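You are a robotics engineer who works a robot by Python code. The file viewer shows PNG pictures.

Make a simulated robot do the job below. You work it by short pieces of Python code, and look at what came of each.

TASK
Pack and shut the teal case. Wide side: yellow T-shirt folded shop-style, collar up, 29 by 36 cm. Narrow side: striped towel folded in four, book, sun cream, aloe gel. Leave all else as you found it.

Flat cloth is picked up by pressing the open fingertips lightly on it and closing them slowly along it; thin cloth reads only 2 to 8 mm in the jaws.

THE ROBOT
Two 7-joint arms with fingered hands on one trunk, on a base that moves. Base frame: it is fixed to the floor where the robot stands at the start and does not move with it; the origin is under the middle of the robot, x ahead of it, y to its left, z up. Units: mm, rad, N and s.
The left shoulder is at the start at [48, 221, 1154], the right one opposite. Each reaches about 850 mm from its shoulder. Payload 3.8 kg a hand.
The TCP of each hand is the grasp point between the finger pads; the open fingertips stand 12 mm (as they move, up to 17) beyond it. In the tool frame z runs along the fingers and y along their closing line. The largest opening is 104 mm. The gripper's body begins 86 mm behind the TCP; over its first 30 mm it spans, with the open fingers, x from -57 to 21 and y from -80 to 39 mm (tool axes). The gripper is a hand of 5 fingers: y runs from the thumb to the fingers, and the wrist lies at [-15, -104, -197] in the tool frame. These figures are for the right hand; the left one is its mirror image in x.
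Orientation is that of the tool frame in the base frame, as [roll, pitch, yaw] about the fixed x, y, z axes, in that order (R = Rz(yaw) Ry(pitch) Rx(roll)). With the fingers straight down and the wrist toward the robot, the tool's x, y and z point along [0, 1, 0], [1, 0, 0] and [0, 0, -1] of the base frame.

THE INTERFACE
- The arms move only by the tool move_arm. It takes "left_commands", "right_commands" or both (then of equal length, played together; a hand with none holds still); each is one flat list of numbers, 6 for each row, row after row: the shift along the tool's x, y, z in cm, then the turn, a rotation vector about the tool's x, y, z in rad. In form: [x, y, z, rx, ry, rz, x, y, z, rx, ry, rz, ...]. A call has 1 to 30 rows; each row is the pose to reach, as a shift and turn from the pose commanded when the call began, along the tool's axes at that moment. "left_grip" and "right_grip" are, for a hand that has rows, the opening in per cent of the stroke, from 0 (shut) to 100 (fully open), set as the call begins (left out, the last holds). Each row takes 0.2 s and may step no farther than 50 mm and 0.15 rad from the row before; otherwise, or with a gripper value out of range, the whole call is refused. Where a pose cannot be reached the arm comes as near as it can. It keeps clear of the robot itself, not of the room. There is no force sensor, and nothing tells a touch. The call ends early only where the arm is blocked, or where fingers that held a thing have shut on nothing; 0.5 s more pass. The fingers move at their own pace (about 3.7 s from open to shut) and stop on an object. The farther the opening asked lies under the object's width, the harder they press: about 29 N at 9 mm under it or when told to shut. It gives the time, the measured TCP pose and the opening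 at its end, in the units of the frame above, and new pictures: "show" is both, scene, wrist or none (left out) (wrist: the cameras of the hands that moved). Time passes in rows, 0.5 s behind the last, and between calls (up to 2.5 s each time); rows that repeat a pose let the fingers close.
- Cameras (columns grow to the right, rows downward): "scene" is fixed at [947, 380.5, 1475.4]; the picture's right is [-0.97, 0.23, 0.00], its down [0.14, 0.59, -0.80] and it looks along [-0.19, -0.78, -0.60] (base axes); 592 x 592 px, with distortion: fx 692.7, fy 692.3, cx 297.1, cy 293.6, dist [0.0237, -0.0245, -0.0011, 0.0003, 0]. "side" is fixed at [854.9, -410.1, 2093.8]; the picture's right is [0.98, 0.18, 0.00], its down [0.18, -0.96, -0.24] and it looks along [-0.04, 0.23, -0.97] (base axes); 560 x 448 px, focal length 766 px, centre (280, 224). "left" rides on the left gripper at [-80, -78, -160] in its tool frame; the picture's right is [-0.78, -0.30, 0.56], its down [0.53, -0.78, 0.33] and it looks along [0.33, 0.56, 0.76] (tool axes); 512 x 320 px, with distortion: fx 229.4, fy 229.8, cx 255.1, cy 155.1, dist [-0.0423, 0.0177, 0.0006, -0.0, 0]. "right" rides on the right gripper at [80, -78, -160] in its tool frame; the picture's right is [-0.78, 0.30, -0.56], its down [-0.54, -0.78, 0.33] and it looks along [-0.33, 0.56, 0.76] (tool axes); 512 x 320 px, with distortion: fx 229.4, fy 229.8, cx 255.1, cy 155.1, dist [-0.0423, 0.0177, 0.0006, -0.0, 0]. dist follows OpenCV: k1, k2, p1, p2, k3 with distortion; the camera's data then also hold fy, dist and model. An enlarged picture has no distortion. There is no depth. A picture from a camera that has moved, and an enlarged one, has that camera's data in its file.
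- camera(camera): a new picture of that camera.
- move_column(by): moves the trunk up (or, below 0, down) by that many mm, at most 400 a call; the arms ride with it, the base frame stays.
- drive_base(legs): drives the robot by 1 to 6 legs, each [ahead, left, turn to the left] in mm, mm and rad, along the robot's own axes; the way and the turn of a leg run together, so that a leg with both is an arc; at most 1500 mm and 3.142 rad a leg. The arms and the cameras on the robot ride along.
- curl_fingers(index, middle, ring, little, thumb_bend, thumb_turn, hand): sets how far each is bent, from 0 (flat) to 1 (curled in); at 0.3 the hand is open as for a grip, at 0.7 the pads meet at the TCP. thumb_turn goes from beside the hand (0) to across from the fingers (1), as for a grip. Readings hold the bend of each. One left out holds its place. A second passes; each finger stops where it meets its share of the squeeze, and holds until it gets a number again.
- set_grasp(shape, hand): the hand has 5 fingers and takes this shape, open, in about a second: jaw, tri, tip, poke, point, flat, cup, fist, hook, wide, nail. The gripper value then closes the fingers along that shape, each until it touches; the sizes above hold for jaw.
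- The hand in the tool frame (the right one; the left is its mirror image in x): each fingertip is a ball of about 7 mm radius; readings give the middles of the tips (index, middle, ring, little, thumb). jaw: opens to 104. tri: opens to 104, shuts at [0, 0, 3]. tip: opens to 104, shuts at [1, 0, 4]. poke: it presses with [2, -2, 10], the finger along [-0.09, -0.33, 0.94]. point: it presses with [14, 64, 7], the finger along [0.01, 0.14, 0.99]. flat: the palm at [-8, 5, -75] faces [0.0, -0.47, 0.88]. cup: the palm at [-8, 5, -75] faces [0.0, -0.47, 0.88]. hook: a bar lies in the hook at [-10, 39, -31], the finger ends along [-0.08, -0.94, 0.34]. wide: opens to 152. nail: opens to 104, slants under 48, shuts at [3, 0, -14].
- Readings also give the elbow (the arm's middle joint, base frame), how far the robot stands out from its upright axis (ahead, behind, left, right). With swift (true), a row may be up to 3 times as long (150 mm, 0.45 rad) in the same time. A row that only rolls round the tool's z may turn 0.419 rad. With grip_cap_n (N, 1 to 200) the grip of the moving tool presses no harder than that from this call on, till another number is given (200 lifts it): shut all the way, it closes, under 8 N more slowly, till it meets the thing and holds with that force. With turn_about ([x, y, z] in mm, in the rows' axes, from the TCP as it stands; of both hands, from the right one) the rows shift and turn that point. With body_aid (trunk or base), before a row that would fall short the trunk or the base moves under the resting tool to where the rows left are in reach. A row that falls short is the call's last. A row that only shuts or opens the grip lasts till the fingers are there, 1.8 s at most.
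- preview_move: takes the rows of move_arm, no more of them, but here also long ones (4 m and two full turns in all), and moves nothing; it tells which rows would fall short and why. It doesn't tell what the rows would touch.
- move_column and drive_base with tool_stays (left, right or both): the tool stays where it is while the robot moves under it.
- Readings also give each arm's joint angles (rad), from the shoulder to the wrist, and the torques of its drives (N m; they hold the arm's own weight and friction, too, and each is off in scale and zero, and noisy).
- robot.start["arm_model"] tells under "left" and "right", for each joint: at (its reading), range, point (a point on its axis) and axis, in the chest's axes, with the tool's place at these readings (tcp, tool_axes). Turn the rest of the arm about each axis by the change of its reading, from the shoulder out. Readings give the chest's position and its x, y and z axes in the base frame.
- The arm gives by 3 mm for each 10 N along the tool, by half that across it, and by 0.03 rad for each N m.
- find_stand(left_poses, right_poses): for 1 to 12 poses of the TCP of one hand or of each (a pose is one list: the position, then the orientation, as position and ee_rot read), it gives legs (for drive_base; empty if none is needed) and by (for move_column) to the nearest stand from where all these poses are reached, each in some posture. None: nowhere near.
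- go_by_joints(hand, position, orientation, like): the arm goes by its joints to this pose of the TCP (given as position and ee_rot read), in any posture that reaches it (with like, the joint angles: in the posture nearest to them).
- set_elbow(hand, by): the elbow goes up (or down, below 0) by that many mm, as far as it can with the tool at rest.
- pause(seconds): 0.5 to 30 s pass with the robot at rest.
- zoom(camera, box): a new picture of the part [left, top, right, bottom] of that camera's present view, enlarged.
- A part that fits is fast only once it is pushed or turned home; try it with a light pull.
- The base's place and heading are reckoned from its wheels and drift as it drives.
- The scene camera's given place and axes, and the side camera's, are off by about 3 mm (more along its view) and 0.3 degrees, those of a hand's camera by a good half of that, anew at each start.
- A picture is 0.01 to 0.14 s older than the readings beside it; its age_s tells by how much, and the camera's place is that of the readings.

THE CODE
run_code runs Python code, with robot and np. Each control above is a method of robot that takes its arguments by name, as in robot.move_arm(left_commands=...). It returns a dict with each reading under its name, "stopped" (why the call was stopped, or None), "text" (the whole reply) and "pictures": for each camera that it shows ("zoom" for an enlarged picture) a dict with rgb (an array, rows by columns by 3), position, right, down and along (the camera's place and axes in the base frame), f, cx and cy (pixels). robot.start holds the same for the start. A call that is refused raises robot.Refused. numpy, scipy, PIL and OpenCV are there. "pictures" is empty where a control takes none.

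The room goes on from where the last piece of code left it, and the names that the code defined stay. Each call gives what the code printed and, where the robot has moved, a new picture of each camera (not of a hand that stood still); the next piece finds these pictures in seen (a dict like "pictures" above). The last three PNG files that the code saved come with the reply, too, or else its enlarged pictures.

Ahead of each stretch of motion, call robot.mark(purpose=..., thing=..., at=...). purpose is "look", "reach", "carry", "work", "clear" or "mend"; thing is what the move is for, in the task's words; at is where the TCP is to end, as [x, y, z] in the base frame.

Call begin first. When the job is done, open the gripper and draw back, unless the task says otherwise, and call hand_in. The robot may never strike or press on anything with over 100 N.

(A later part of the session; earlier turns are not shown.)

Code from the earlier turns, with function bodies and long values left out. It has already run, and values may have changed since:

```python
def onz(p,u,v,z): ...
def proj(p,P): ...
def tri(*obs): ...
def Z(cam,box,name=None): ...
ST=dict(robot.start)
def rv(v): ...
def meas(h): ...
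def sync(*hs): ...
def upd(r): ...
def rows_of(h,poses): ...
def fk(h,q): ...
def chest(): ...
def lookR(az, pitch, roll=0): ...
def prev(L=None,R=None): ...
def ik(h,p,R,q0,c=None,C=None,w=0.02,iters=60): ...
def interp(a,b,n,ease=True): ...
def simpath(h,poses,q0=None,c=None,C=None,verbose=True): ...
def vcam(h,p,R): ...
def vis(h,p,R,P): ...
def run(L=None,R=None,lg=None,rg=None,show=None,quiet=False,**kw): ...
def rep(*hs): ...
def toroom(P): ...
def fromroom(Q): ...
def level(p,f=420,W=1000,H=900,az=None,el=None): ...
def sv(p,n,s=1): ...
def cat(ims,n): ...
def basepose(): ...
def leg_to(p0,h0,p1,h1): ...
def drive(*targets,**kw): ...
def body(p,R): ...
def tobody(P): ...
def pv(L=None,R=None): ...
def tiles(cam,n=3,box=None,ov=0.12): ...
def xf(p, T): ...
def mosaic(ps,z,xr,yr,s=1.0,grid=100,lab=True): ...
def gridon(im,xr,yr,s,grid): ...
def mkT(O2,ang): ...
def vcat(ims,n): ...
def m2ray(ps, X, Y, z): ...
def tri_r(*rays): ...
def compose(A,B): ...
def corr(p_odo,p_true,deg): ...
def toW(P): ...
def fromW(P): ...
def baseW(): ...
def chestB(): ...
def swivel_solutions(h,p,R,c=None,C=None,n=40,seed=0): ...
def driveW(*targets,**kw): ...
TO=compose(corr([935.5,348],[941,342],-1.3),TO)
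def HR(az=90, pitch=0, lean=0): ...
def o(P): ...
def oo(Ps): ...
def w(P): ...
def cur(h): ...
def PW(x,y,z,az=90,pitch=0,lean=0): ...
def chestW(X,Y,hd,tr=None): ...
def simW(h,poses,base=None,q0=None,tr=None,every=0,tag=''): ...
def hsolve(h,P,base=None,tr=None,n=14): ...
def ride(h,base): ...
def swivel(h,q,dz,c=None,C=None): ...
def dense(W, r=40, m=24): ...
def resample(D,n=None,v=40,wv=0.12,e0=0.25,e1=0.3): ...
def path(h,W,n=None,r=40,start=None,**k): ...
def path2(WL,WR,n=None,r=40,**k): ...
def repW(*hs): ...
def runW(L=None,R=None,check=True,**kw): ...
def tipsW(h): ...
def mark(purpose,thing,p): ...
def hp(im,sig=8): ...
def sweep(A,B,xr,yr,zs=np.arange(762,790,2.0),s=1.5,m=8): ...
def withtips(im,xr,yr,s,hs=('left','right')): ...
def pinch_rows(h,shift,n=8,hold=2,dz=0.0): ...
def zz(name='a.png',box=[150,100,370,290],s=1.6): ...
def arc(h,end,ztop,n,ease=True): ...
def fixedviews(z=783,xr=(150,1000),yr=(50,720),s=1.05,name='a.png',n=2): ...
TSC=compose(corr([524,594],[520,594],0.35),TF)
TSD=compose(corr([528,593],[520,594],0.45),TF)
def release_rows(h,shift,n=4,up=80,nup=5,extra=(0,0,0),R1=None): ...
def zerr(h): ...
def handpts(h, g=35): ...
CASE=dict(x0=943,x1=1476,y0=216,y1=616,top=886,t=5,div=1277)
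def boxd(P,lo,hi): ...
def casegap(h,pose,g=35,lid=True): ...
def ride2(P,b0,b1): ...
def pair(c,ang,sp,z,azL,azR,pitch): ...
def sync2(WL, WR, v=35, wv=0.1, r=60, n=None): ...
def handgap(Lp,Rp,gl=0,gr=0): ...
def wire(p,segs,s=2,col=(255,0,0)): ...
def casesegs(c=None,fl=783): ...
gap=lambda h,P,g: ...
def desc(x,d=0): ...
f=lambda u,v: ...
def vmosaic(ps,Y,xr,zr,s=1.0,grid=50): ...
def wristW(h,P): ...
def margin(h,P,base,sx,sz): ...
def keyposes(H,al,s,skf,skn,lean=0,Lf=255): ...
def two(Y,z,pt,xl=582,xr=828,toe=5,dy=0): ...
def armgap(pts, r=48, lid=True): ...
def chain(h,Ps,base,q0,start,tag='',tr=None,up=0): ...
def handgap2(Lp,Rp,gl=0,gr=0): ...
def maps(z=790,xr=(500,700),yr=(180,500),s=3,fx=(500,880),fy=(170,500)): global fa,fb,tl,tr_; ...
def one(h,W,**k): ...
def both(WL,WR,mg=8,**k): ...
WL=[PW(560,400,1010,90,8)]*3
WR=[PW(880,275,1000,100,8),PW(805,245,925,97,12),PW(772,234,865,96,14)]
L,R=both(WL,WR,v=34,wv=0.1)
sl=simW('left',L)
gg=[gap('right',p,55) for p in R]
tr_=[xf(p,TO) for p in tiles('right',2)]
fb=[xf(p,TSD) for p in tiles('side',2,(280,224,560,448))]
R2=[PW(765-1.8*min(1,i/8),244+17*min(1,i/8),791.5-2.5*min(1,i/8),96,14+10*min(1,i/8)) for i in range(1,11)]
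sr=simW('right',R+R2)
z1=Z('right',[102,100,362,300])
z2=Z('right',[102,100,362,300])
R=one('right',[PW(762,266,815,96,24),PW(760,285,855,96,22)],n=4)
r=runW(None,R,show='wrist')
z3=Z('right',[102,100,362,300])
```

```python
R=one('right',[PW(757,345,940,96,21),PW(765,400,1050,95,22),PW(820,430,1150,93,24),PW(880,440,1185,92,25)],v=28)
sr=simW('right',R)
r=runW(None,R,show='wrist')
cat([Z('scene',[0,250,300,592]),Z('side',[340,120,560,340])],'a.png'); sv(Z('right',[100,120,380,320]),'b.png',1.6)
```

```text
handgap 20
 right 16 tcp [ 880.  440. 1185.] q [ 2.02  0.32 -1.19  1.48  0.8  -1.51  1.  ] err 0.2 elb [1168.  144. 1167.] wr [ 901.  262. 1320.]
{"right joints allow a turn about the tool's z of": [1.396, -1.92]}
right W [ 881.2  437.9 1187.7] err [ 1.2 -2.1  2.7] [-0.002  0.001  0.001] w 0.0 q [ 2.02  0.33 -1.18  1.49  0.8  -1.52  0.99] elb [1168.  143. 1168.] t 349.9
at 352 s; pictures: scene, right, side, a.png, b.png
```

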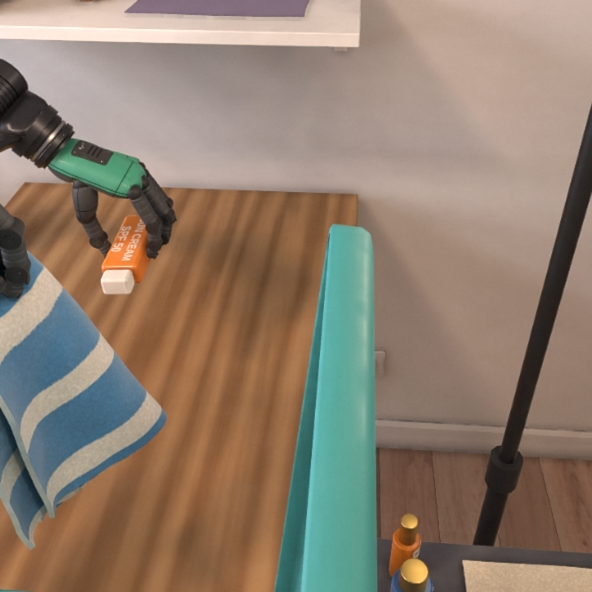

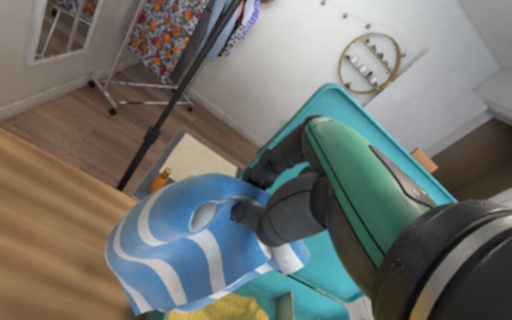

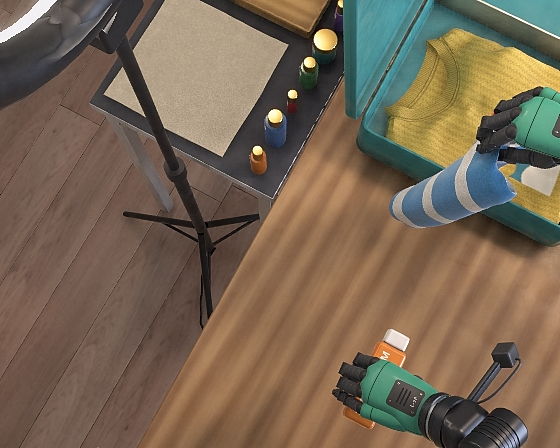

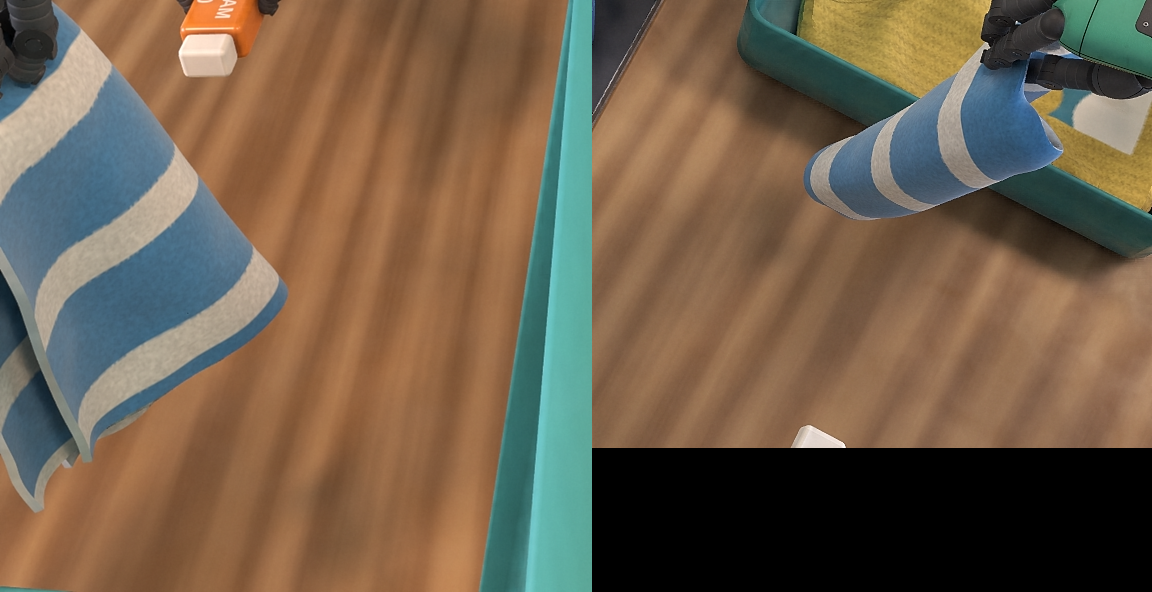

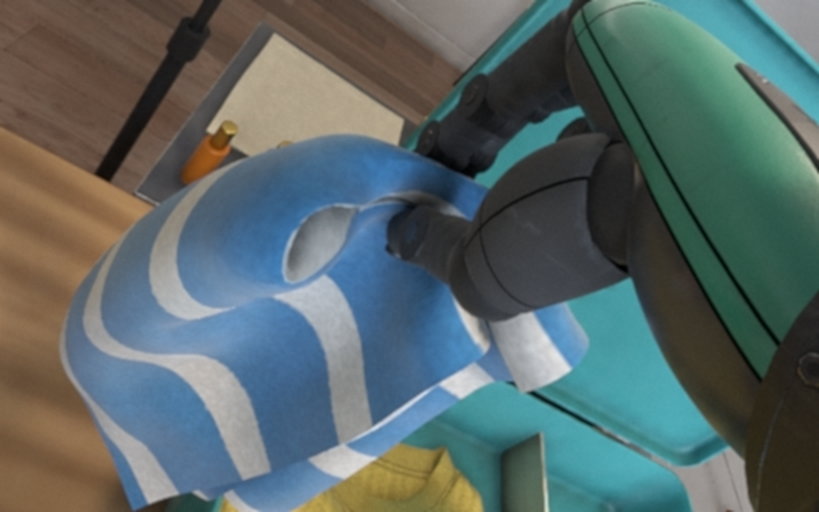

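```python
ps_=xf(robot.camera(camera='scene')['pictures']['scene'],TSC); pd_=xf(robot.camera(camera='side')['pictures']['side'],TSD); pr=xf(robot.camera(camera='right')['pictures']['right'],TO)
cat([ps_,pd_],'a.png'); sv(pr,'b.png',3)
print('tube',tri((ps_,167,417),(pd_,389,208)))
def epi(pa,u,v,pb,zs=(920,940,960,980,1000,1020)):
    return [(z,onz(pa,u,v,z).round()[:2].tolist(),proj(pb,onz(pa,u,v,z)[None])[0].round().tolist()) for z in zs]
for uv in((167,417),(52,517),(33,549),(42,520)): print(uv,epi(ps_,*uv,pr))
print(w(meas('right'))[0])
```

```text
tube (array([813.9, 508.3, 982.6]), [0.6, 0.6])
(167, 417) [(920, [757.0, 488.0], [68.0, 232.0]), (940, [775.0, 494.0], [88.0, 227.0]), (960, [794.0, 500.0], [107.0, 223.0]), (980, [812.0, 507.0], [127.0, 218.0]), (1000, [830.0, 513.0], [146.0, 214.0]), (1020, [848.0, 520.0], [165.0, 210.0])]
(52, 517) [(920, [888.0, 409.0], [127.0, 327.0]), (940, [902.0, 419.0], [146.0, 318.0]), (960, [915.0, 428.0], [164.0, 309.0]), (980, [929.0, 437.0], [182.0, 300.0]), (1000, [942.0, 446.0], [200.0, 292.0]), (1020, [956.0, 456.0], [218.0, 283.0])]
(33, 549) [(920, [922.0, 404.0], [149.0, 339.0]), (940, [934.0, 414.0], [166.0, 330.0]), (960, [947.0, 423.0], [184.0, 321.0]), (980, [959.0, 433.0], [201.0, 312.0]), (1000, [971.0, 442.0], [218.0, 303.0]), (1020, [983.0, 452.0], [234.0, 294.0])]
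(42, 520) [(920, [892.0, 401.0], [126.0, 335.0]), (940, [906.0, 411.0], [146.0, 326.0]), (960, [919.0, 420.0], [164.0, 316.0]), (980, [932.0, 430.0], [183.0, 307.0]), (1000, [945.0, 439.0], [201.0, 298.0]), (1020, [959.0, 449.0], [219.0, 289.0])]
[ 881.16866348  437.89459383 1187.7       ]
at 354 s; pictures: a.png, b.png
```

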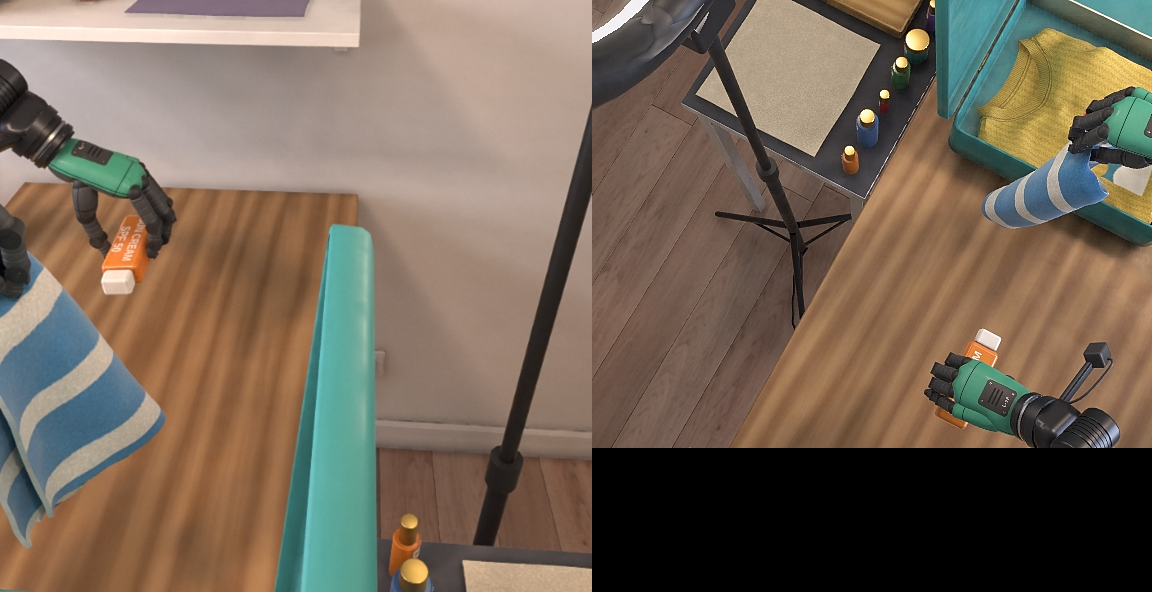

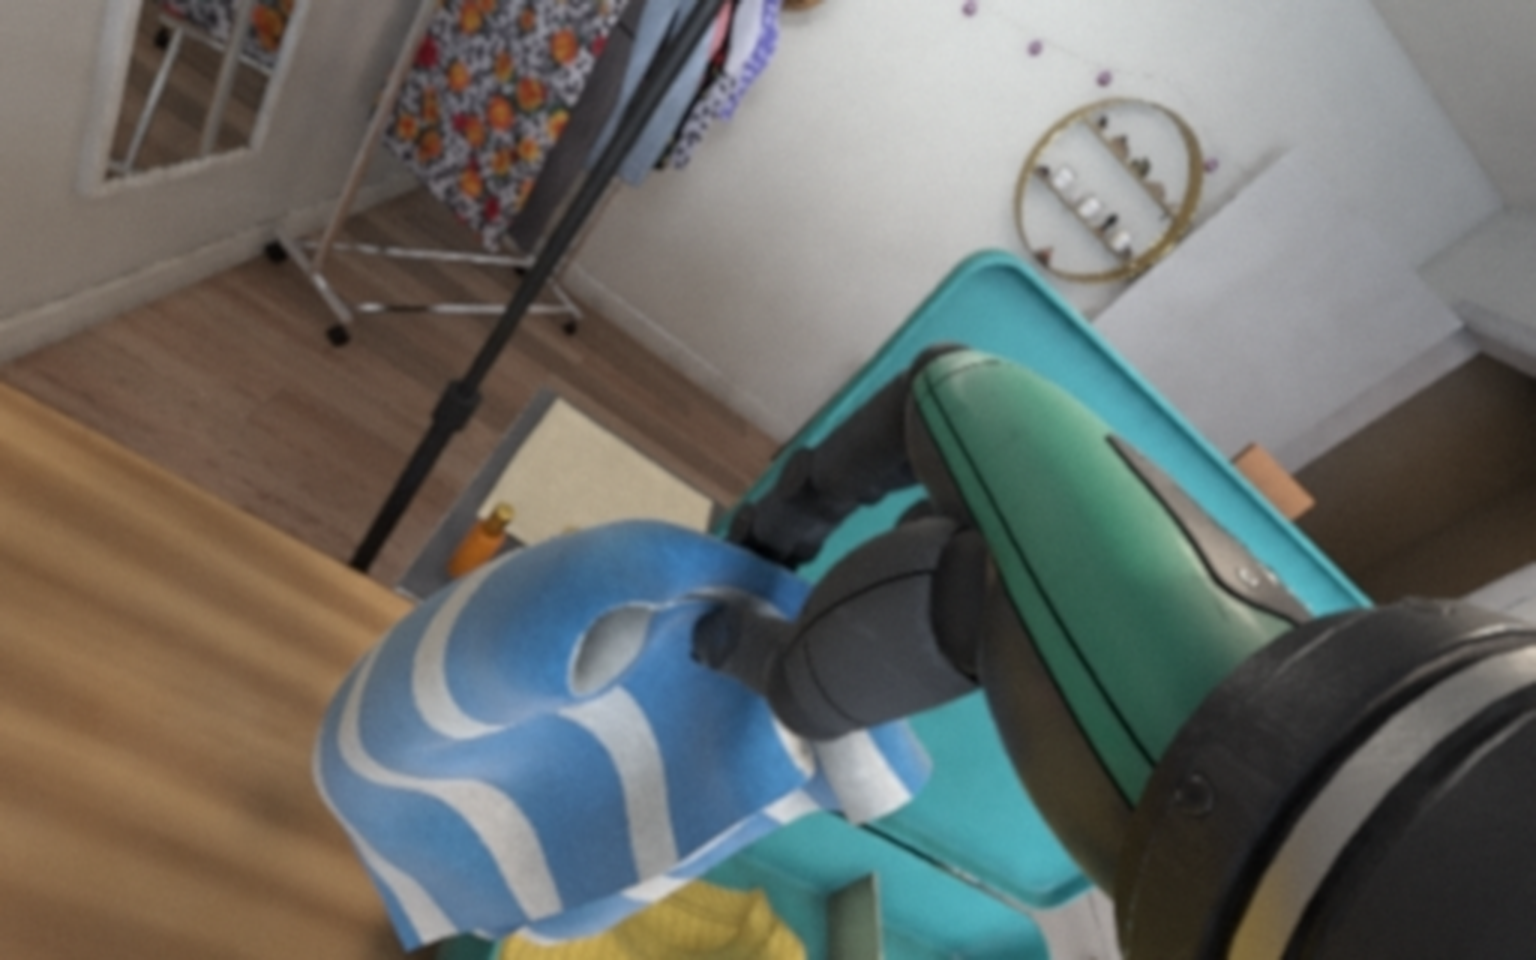

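```python
Bn=(1255,-268,90)
print(ride('left',Bn)[0].round(),ride('right',Bn)[0].round())
r=driveW(Bn); repW()
pr=xf(robot.camera(camera='right')['pictures']['right'],TO); pl=xf(robot.camera(camera='left')['pictures']['left'],TO)
wire(pl,casesegs(),3).save('a.png'); wire(pr,casesegs(),3).save('b.png')
```

```text
[ 950.  354. 1008.] [1255.  372. 1185.]
legs [[-68.016, -373.469, -0.003]]
stopped None baseW [1249. -274.] 90.1 t 356.8
left W [ 946.4  350.3 1010.9] err [0. 0. 0.] [0. 0. 0.] w 37.6 q [ 1.47  1.07 -0.88  1.75  1.05 -1.33  0.57] elb [ 783.  -44. 1058.] t 356.8
right W [1252.9  368.1 1187.6] err [0. 0. 0.] [0. 0. 0.] w 0.0 q [ 2.02  0.33 -1.18  1.49  0.79 -1.51  1.  ] elb [1539.   72. 1167.] t 356.8
at 358 s; pictures: scene, right, left, side, a.png, b.png
```

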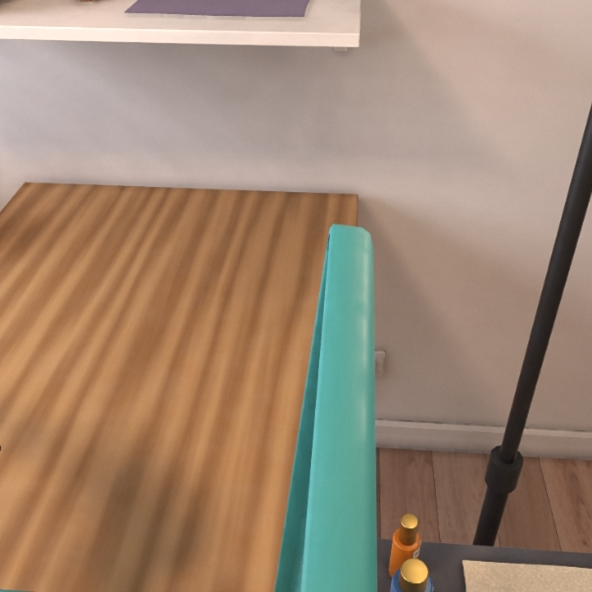

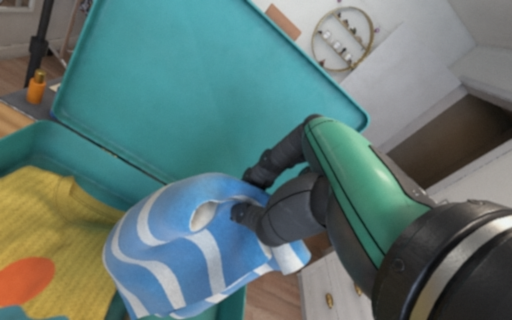

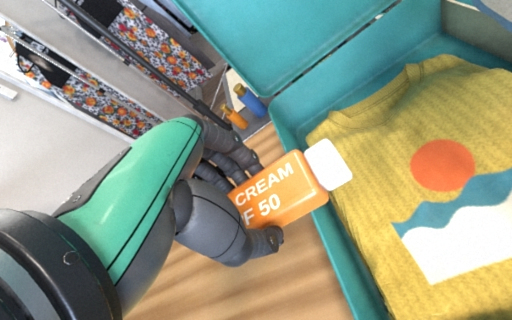

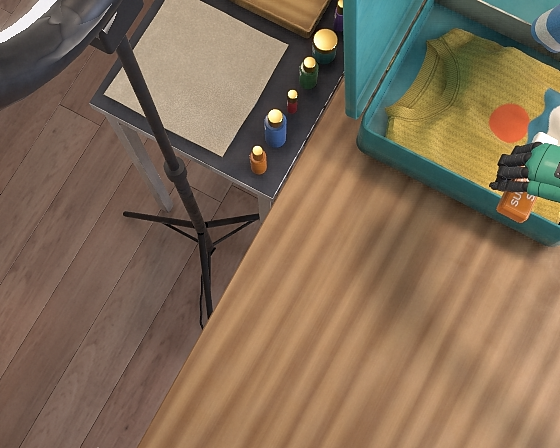

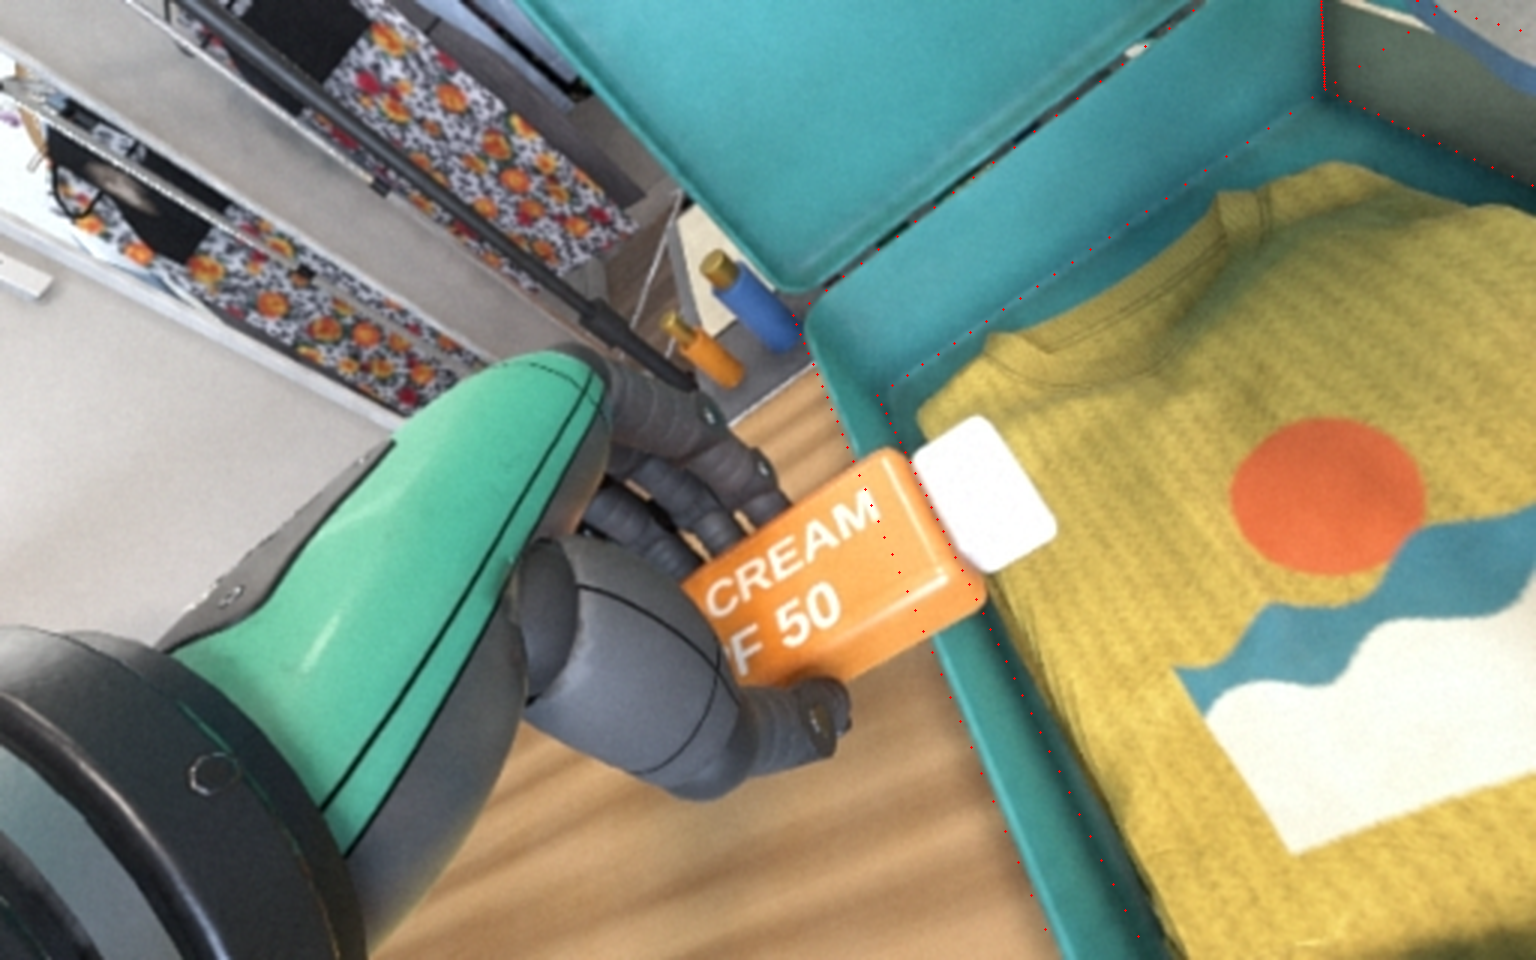

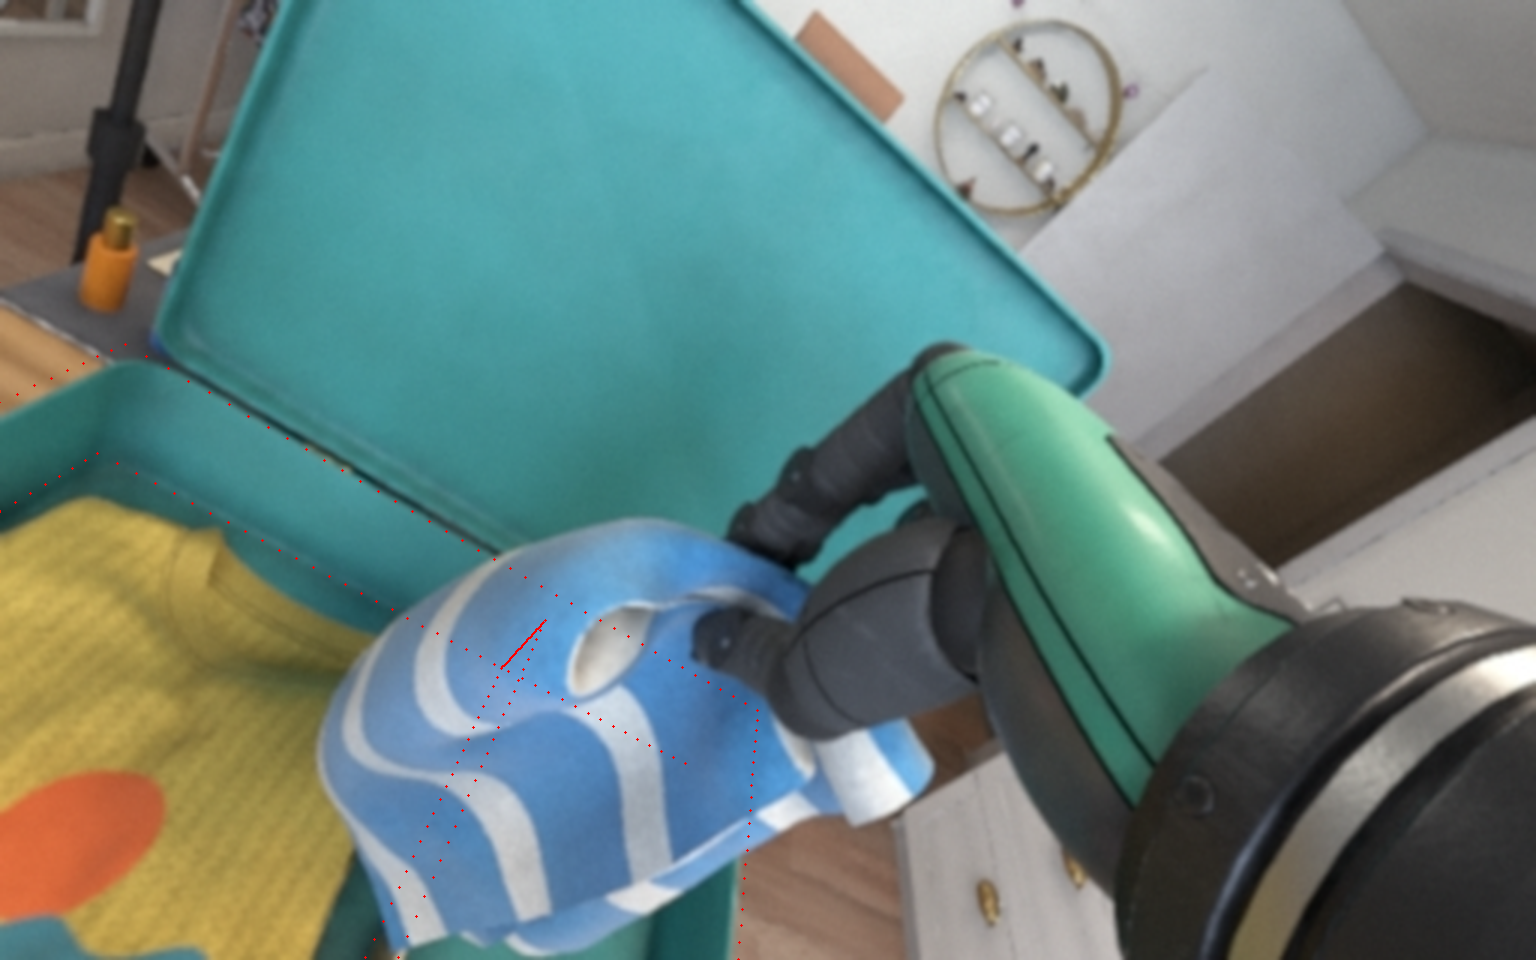

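```python
f=lambda u,v:(u/3-0.5,v/3-0.5)
print('right rim',[onz(pr,*f(u,v),886).round(1) for u,v in((729,955),(738,870))])
print('left rim (L cam)',[onz(pl,*f(u,v),886).round(1) for u,v in((1062,955),(938,660),(850,445))],'(R cam)',[onz(pr,*f(u,v),886).round(1) for u,v in((0,413),(100,368))])
print('divider top',[onz(pl,*f(u,v),860).round(1) for u,v in((1345,3),(1425,28))],onz(pr,*f(400,955),860).round(1),'foot',[onz(pl,*f(u,v),783).round(1) for u,v in((1328,95),(1530,185))],onz(pr,*f(655,950),783).round(1))
zr=xf(Z('right',[90,240,250,320]),TO); sv(zr,'a.png',2)
# reach for the lay-down
Ps=[PW(1378,470,1160,100,28),PW(1381,500,1080,102,32),PW(1380,560,1040,100,38),PW(1376,510,985,98,36),PW(1373,420,900,95,28),PW(1371,335,835,92,18)]
b,hd=baseW(); Bn=(b[0],b[1],hd)
chain('right',Ps,Bn,ST['right_joint angles'],cur('right')); print([casegap('right',p,0) for p in Ps])
```

```text
right rim [array([1468.1,  421.7,  886. ]), array([1469.5,  476.2,  886. ])]
left rim (L cam) [array([944.9, 259.7, 886. ]), array([944.1, 365.7, 886. ]), array([944.7, 493.5, 886. ])] (R cam) [array([948.5, 528.5, 886. ]), array([949.8, 588.8, 886. ])]
divider top [array([1265.8,  579. ,  860. ]), array([1266.6,  533.4,  860. ])] [1277.3  372.4  860. ] foot [array([1274.9,  605.7,  783. ]), array([1276.7,  481.7,  783. ])] [1472.1  453.6  783. ]
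 right 5 tcp [1378.  470. 1160.] q [ 1.88  0.55 -1.12  1.29  0.93 -1.09  0.57] err 0.0 elb [1599.   59. 1128.] wr [1425.  291. 1285.]
       {}
 right 2 tcp [1381.  500. 1080.] q [ 1.72  0.59 -1.16  1.32  0.81 -0.85  0.61] err 0.0 elb [1610.   56. 1085.] wr [1436.  314. 1192.]
       {}
 right 2 tcp [1380.  560. 1040.] q [ 1.65  0.45 -1.19  1.05  0.64 -0.61  0.67] err 0.0 elb [1573.   72. 1066.] wr [1430.  362. 1131.]
       {}
 right 2 tcp [1376.  510.  985.] q [ 1.51  0.59 -1.18  1.37  0.42 -0.74  0.91] err 0.0 elb [1609.   50. 1031.] wr [1419.  314. 1083.]
       {}
 right 3 tcp [1373.  420.  900.] q [ 1.34  0.74 -1.2   1.73  0.32 -0.97  1.09] err 0.0 elb [1646.   15.  999.] wr [1404.  237. 1025.]
       {}
 right 3 tcp [1371.  335.  835.] q [ 1.23  0.82 -1.24  1.95  0.34 -1.17  1.19] err 0.0 elb [1664.   -9.  983.] wr [1392.  175.  990.]
       {'case': 64}
[{}, {}, {'lid': (36.9, 9)}, {}, {}, {'F': (26.0, 19)}]
at 360 s; pictures: a.png
```

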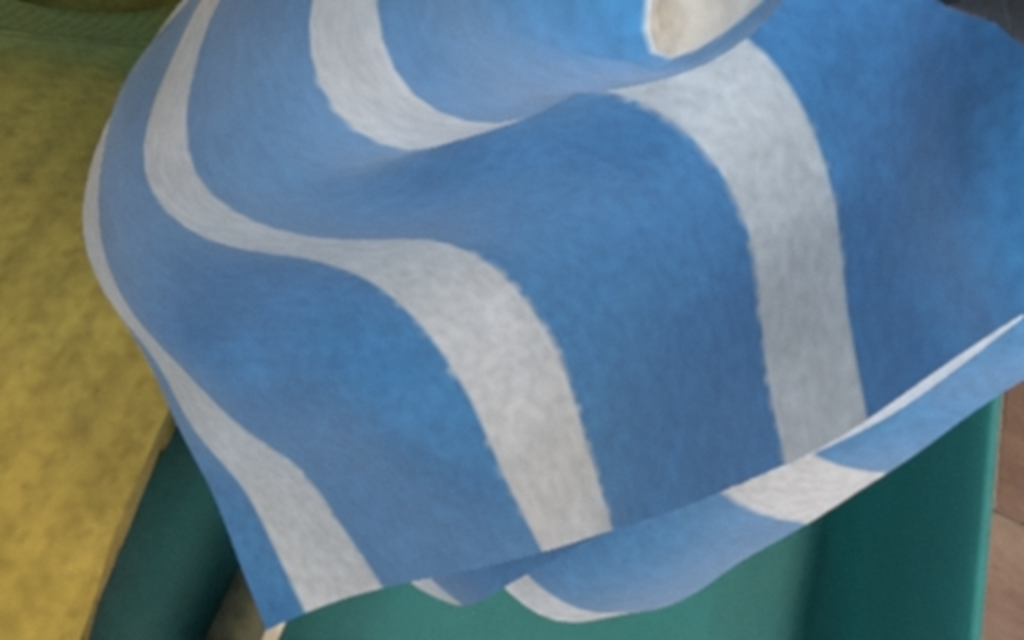

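```python
CASE.update(x0=945,x1=1473,dtop=853)
mark('carry','striped towel',(1371,335,835))
R=one('right',[PW(1350,420,1180,98,27),PW(1380,480,1130,102,30),PW(1382,525,1070,103,34),PW(1380,562,1036,102,38),PW(1378,535,1000,100,37),PW(1376,480,950,97,33)],v=22)
r=runW(None,R,show='wrist')
pr=xf(r['pictures']['right'],TO); wire(pr,casesegs(),3).save('a.png')
sv(Z('left',[352,0,512,100]),'b.png',2)
```

```text
{"right joints allow a turn about the tool's z of": [1.92, -0.524]}
right W [1375.3  479.8  949.7] err [-0.7 -0.2 -0.3] [0.001 0.002 0.001] w 0.0 q [ 1.4   0.63 -1.13  1.5   0.37 -0.83  0.94] elb [1621.   36. 1010.] t 364.8
at 365 s; pictures: scene, right, side, a.png, b.png
```

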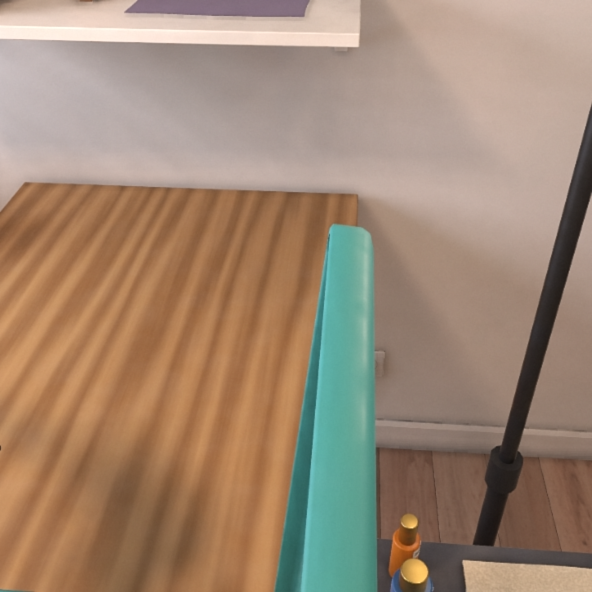

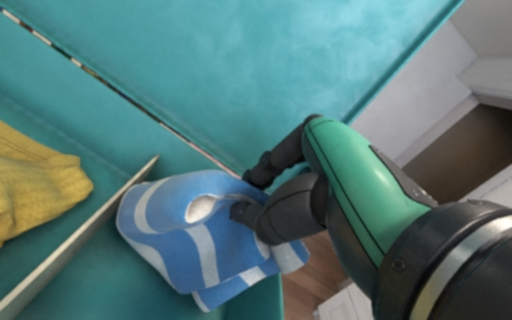

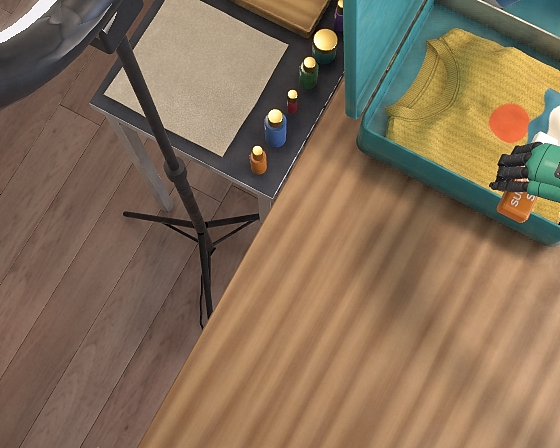

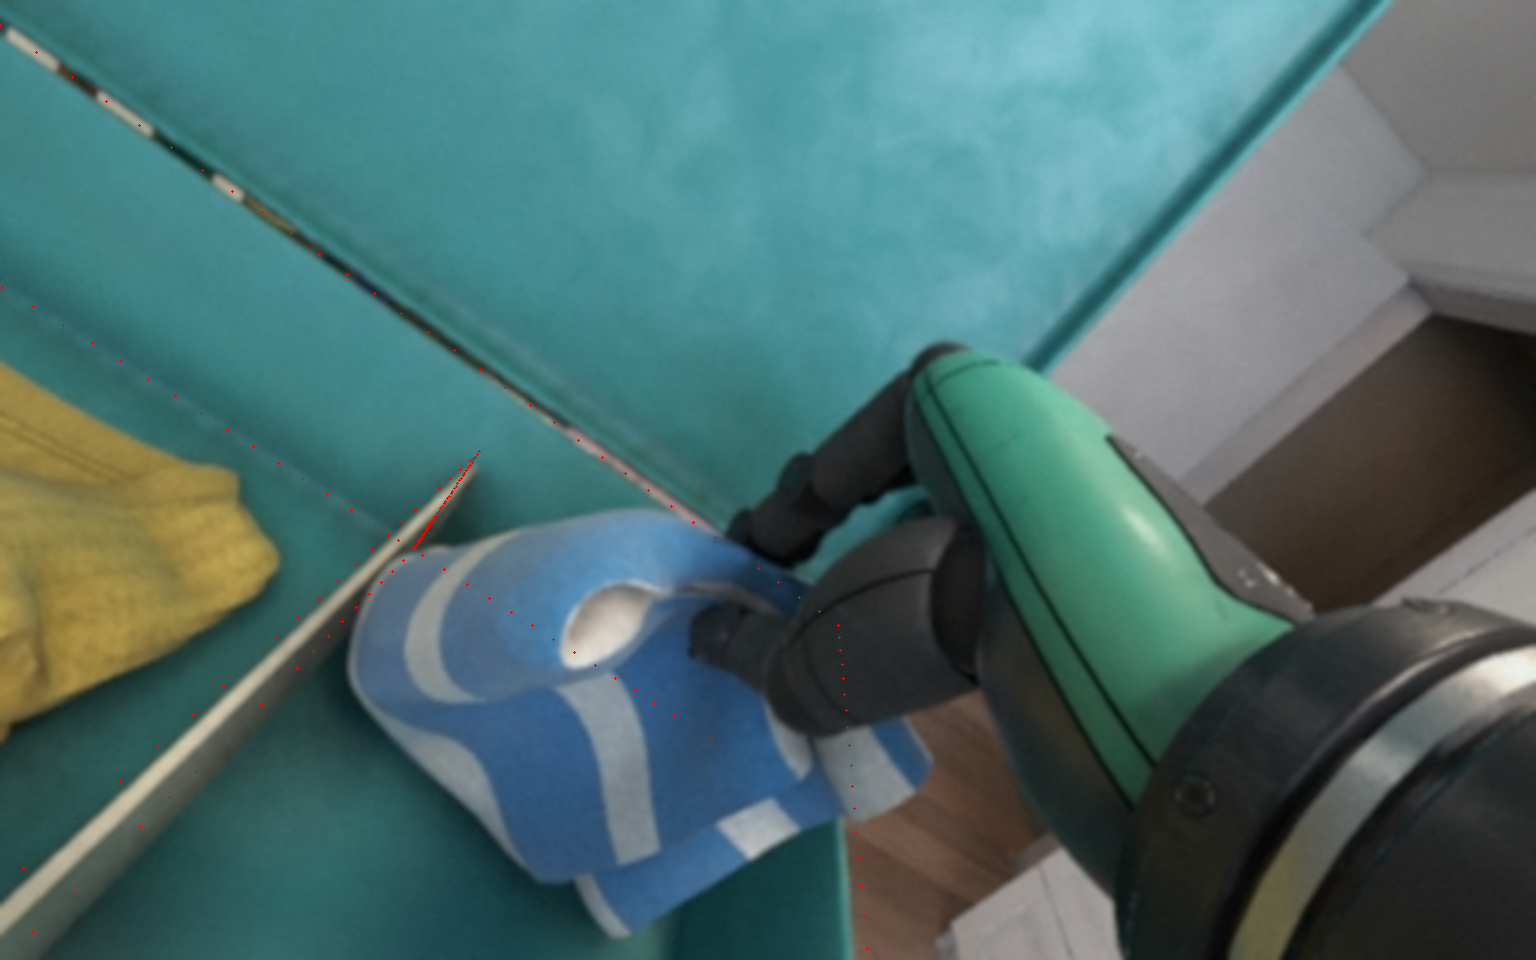

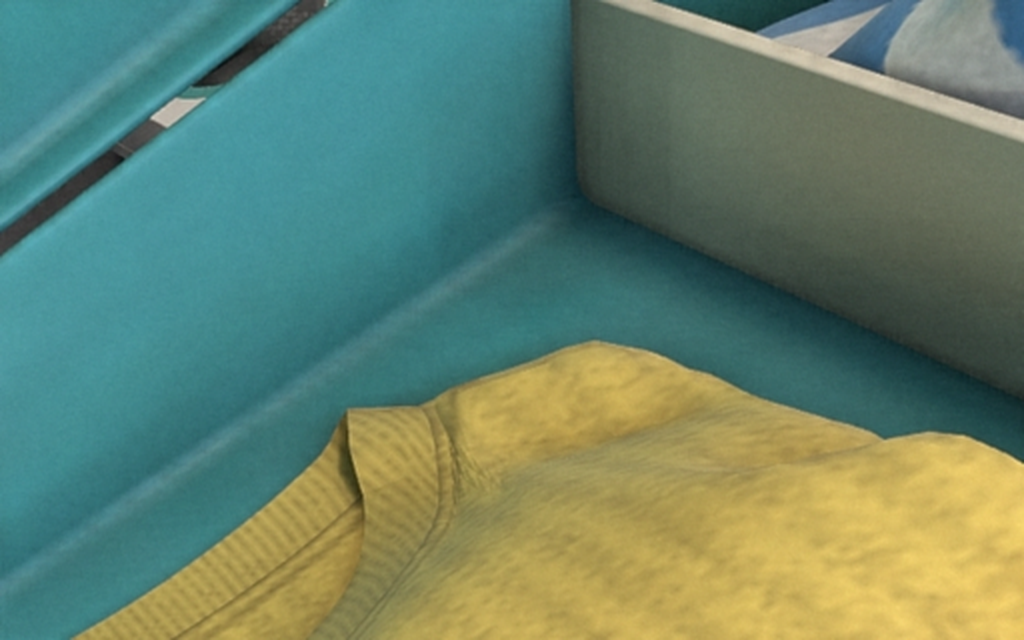

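```python
CASE.update(x1=1469)
R=one('right',[PW(1374,420,900,95,26),PW(1371,365,852,93,17),PW(1369,345,832,92,12)],v=20)
print([gap('right',p,0) for p in R])
r=runW(None,R,show='wrist')
pr=xf(r['pictures']['right'],TO); wire(pr,casesegs(),3).save('a.png')
tr_=[xf(p,TO) for p in tiles('right',2)]
withtips(mosaic(tr_,805,(1240,1500),(210,640),2,20),(1240,1500),(210,640),2,('right',)).save('b.png')
```

```text
[99, 99, 99, 99, 99, 99, 99, 99, 99, 99, 99]
{"right joints allow a turn about the tool's z of": [2.269, -3.491]}
right W [1368.5  344.8  832. ] err [-0.5 -0.2  0. ] [-0.002 -0.002  0.001] w 0.0 q [ 1.24  0.75 -1.18  1.85  0.47 -1.21  1.06] elb [1649.    2.  980.] t 368.0
at 368 s; pictures: scene, right, side, a.png, b.png
```

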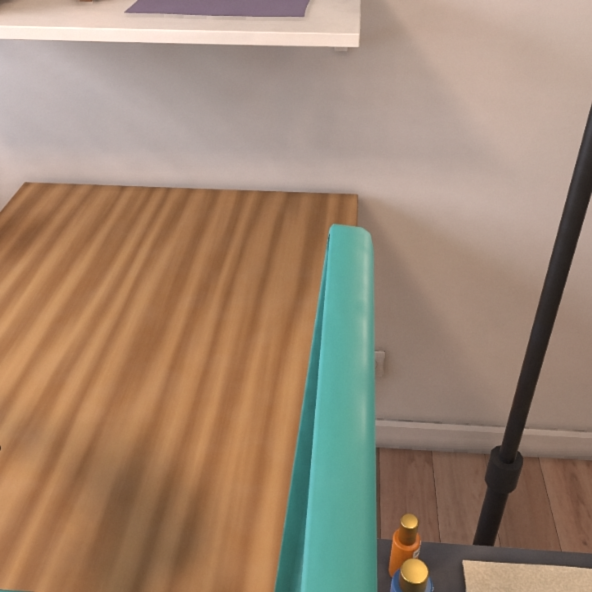

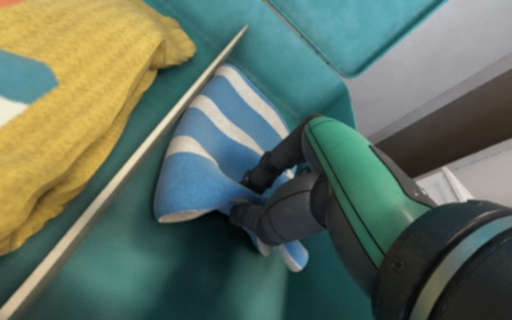

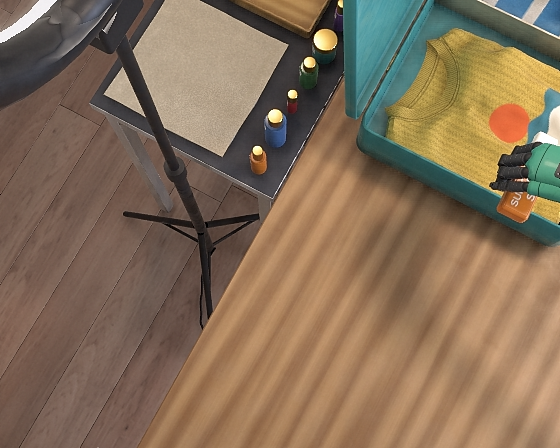

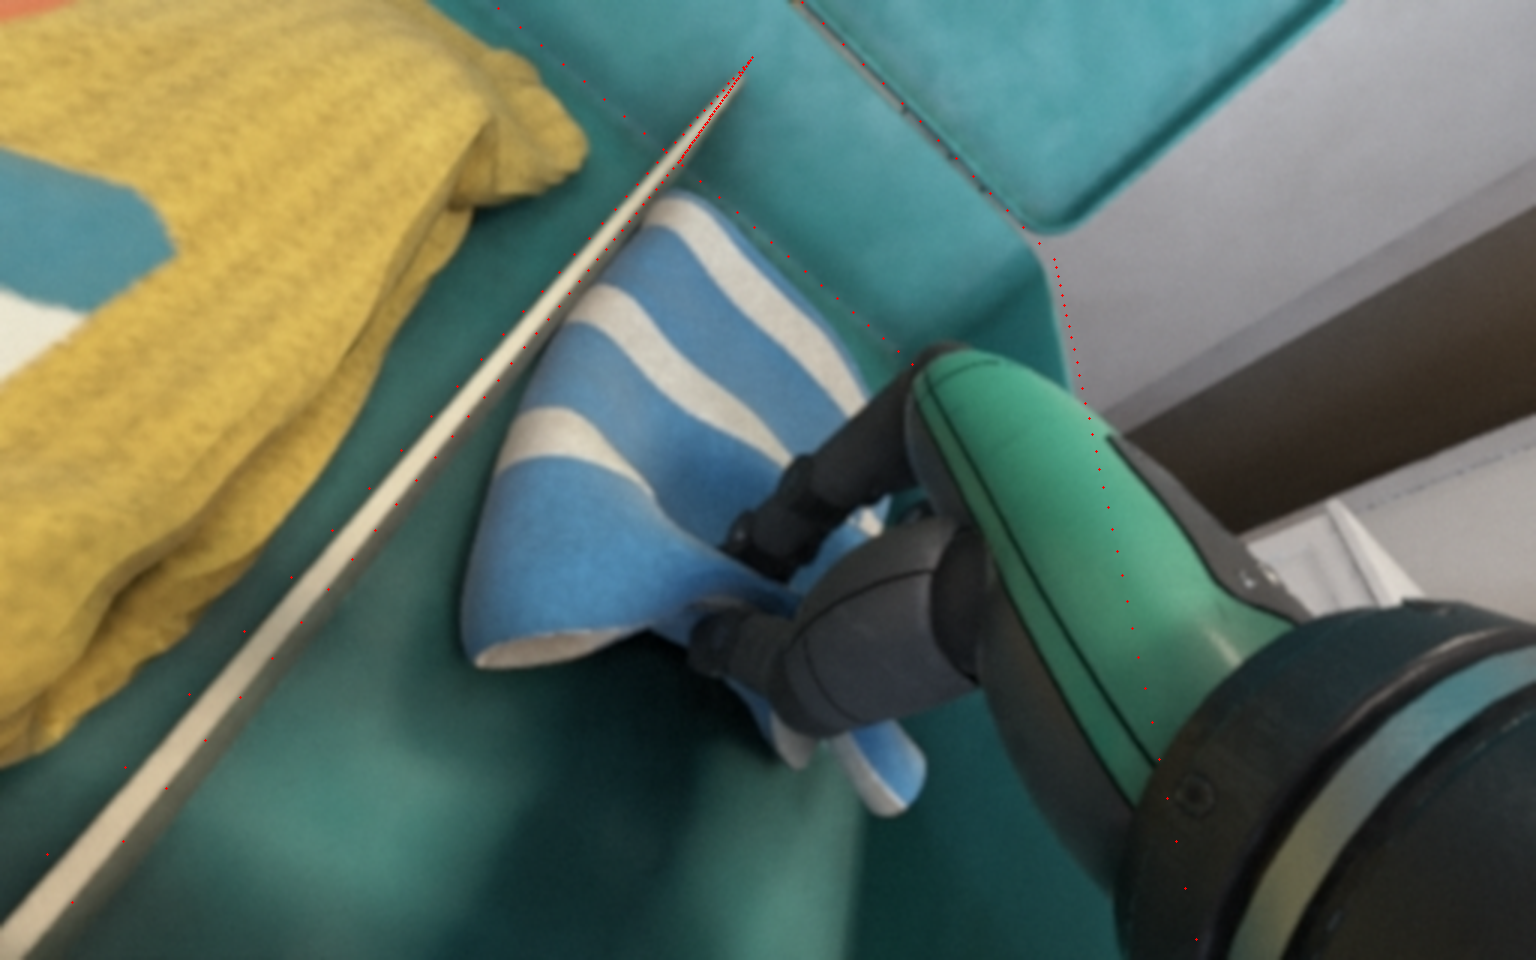

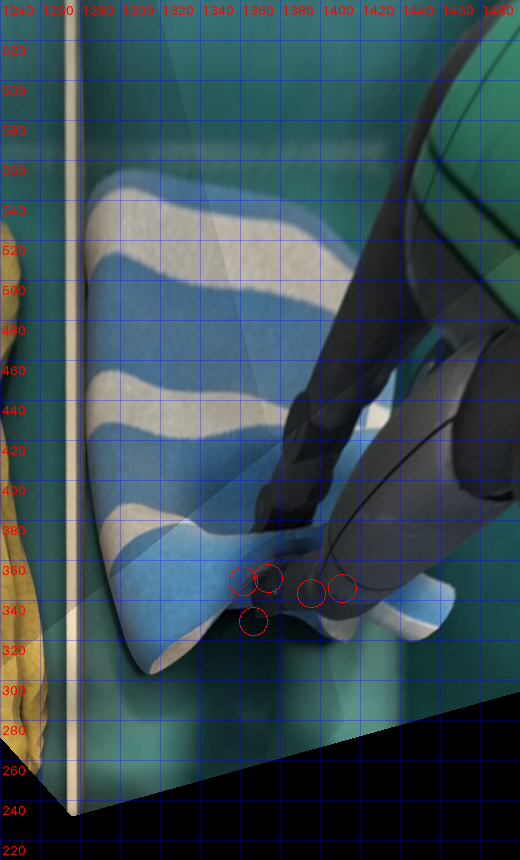

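```python
cat([Z('right',[200,50,328,190]),Z('side',[470,0,560,60])],'a.png')
```

```text
at 368 s; pictures: a.png
```

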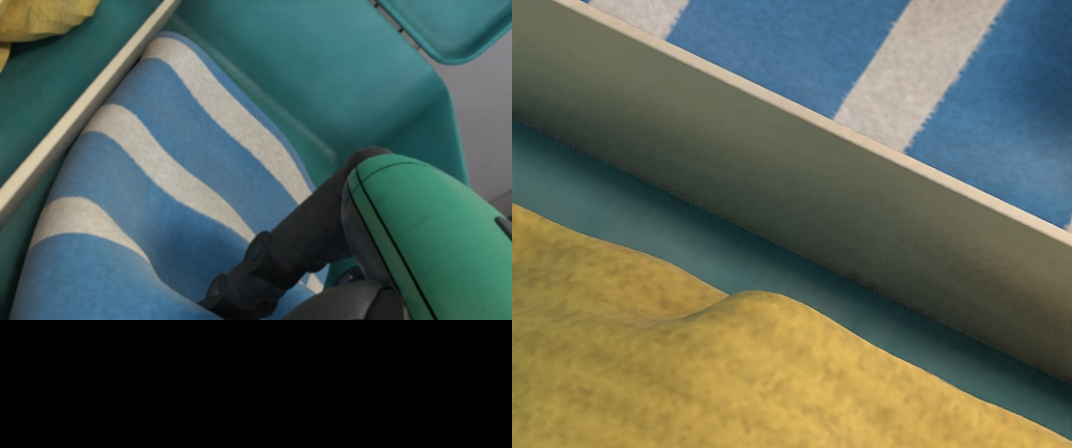

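```python
R=one('right',[PW(1371,336,812,91,16)],n=3)
r=runW(None,R)
mark('clear','striped towel',(1400,380,960))
R=[PW(1371,336-12*min(1,i/6),812+2*min(1,i/6),91,16) for i in range(1,8)]
print([gap('right',p,42) for p in R])
assert min(gap('right',p,42) for p in R)>2
r=runW(None,R,rg=42,show='wrist')
sv(r['pictures']['right'],'a.png',2)
```

```text
{"right joints allow a turn about the tool's z of": [2.094, -3.665]}
right W [1369.7  335.4  812.6] err [-1.3 -0.6  0.6] [-0.002  0.002 -0.001] w 0.0 q [ 1.18  0.78 -1.22  1.9   0.32 -1.17  1.18] elb [1656.  -10.  971.] t 369.0
[11.3, 11.5, 11.8, 12.2, 12.5, 12.8, 12.8]
{"right joints allow a turn about the tool's z of": [1.222, -3.84]}
right W [1370.6  323.6  814.4] err [-0.4 -0.4  0.4] [-0.004  0.003 -0.002] w 44.2 q [ 1.17  0.8  -1.22  1.95  0.32 -1.19  1.19] elb [1662.  -14.  971.] t 370.5
at 371 s; pictures: scene, right, side, a.png
```

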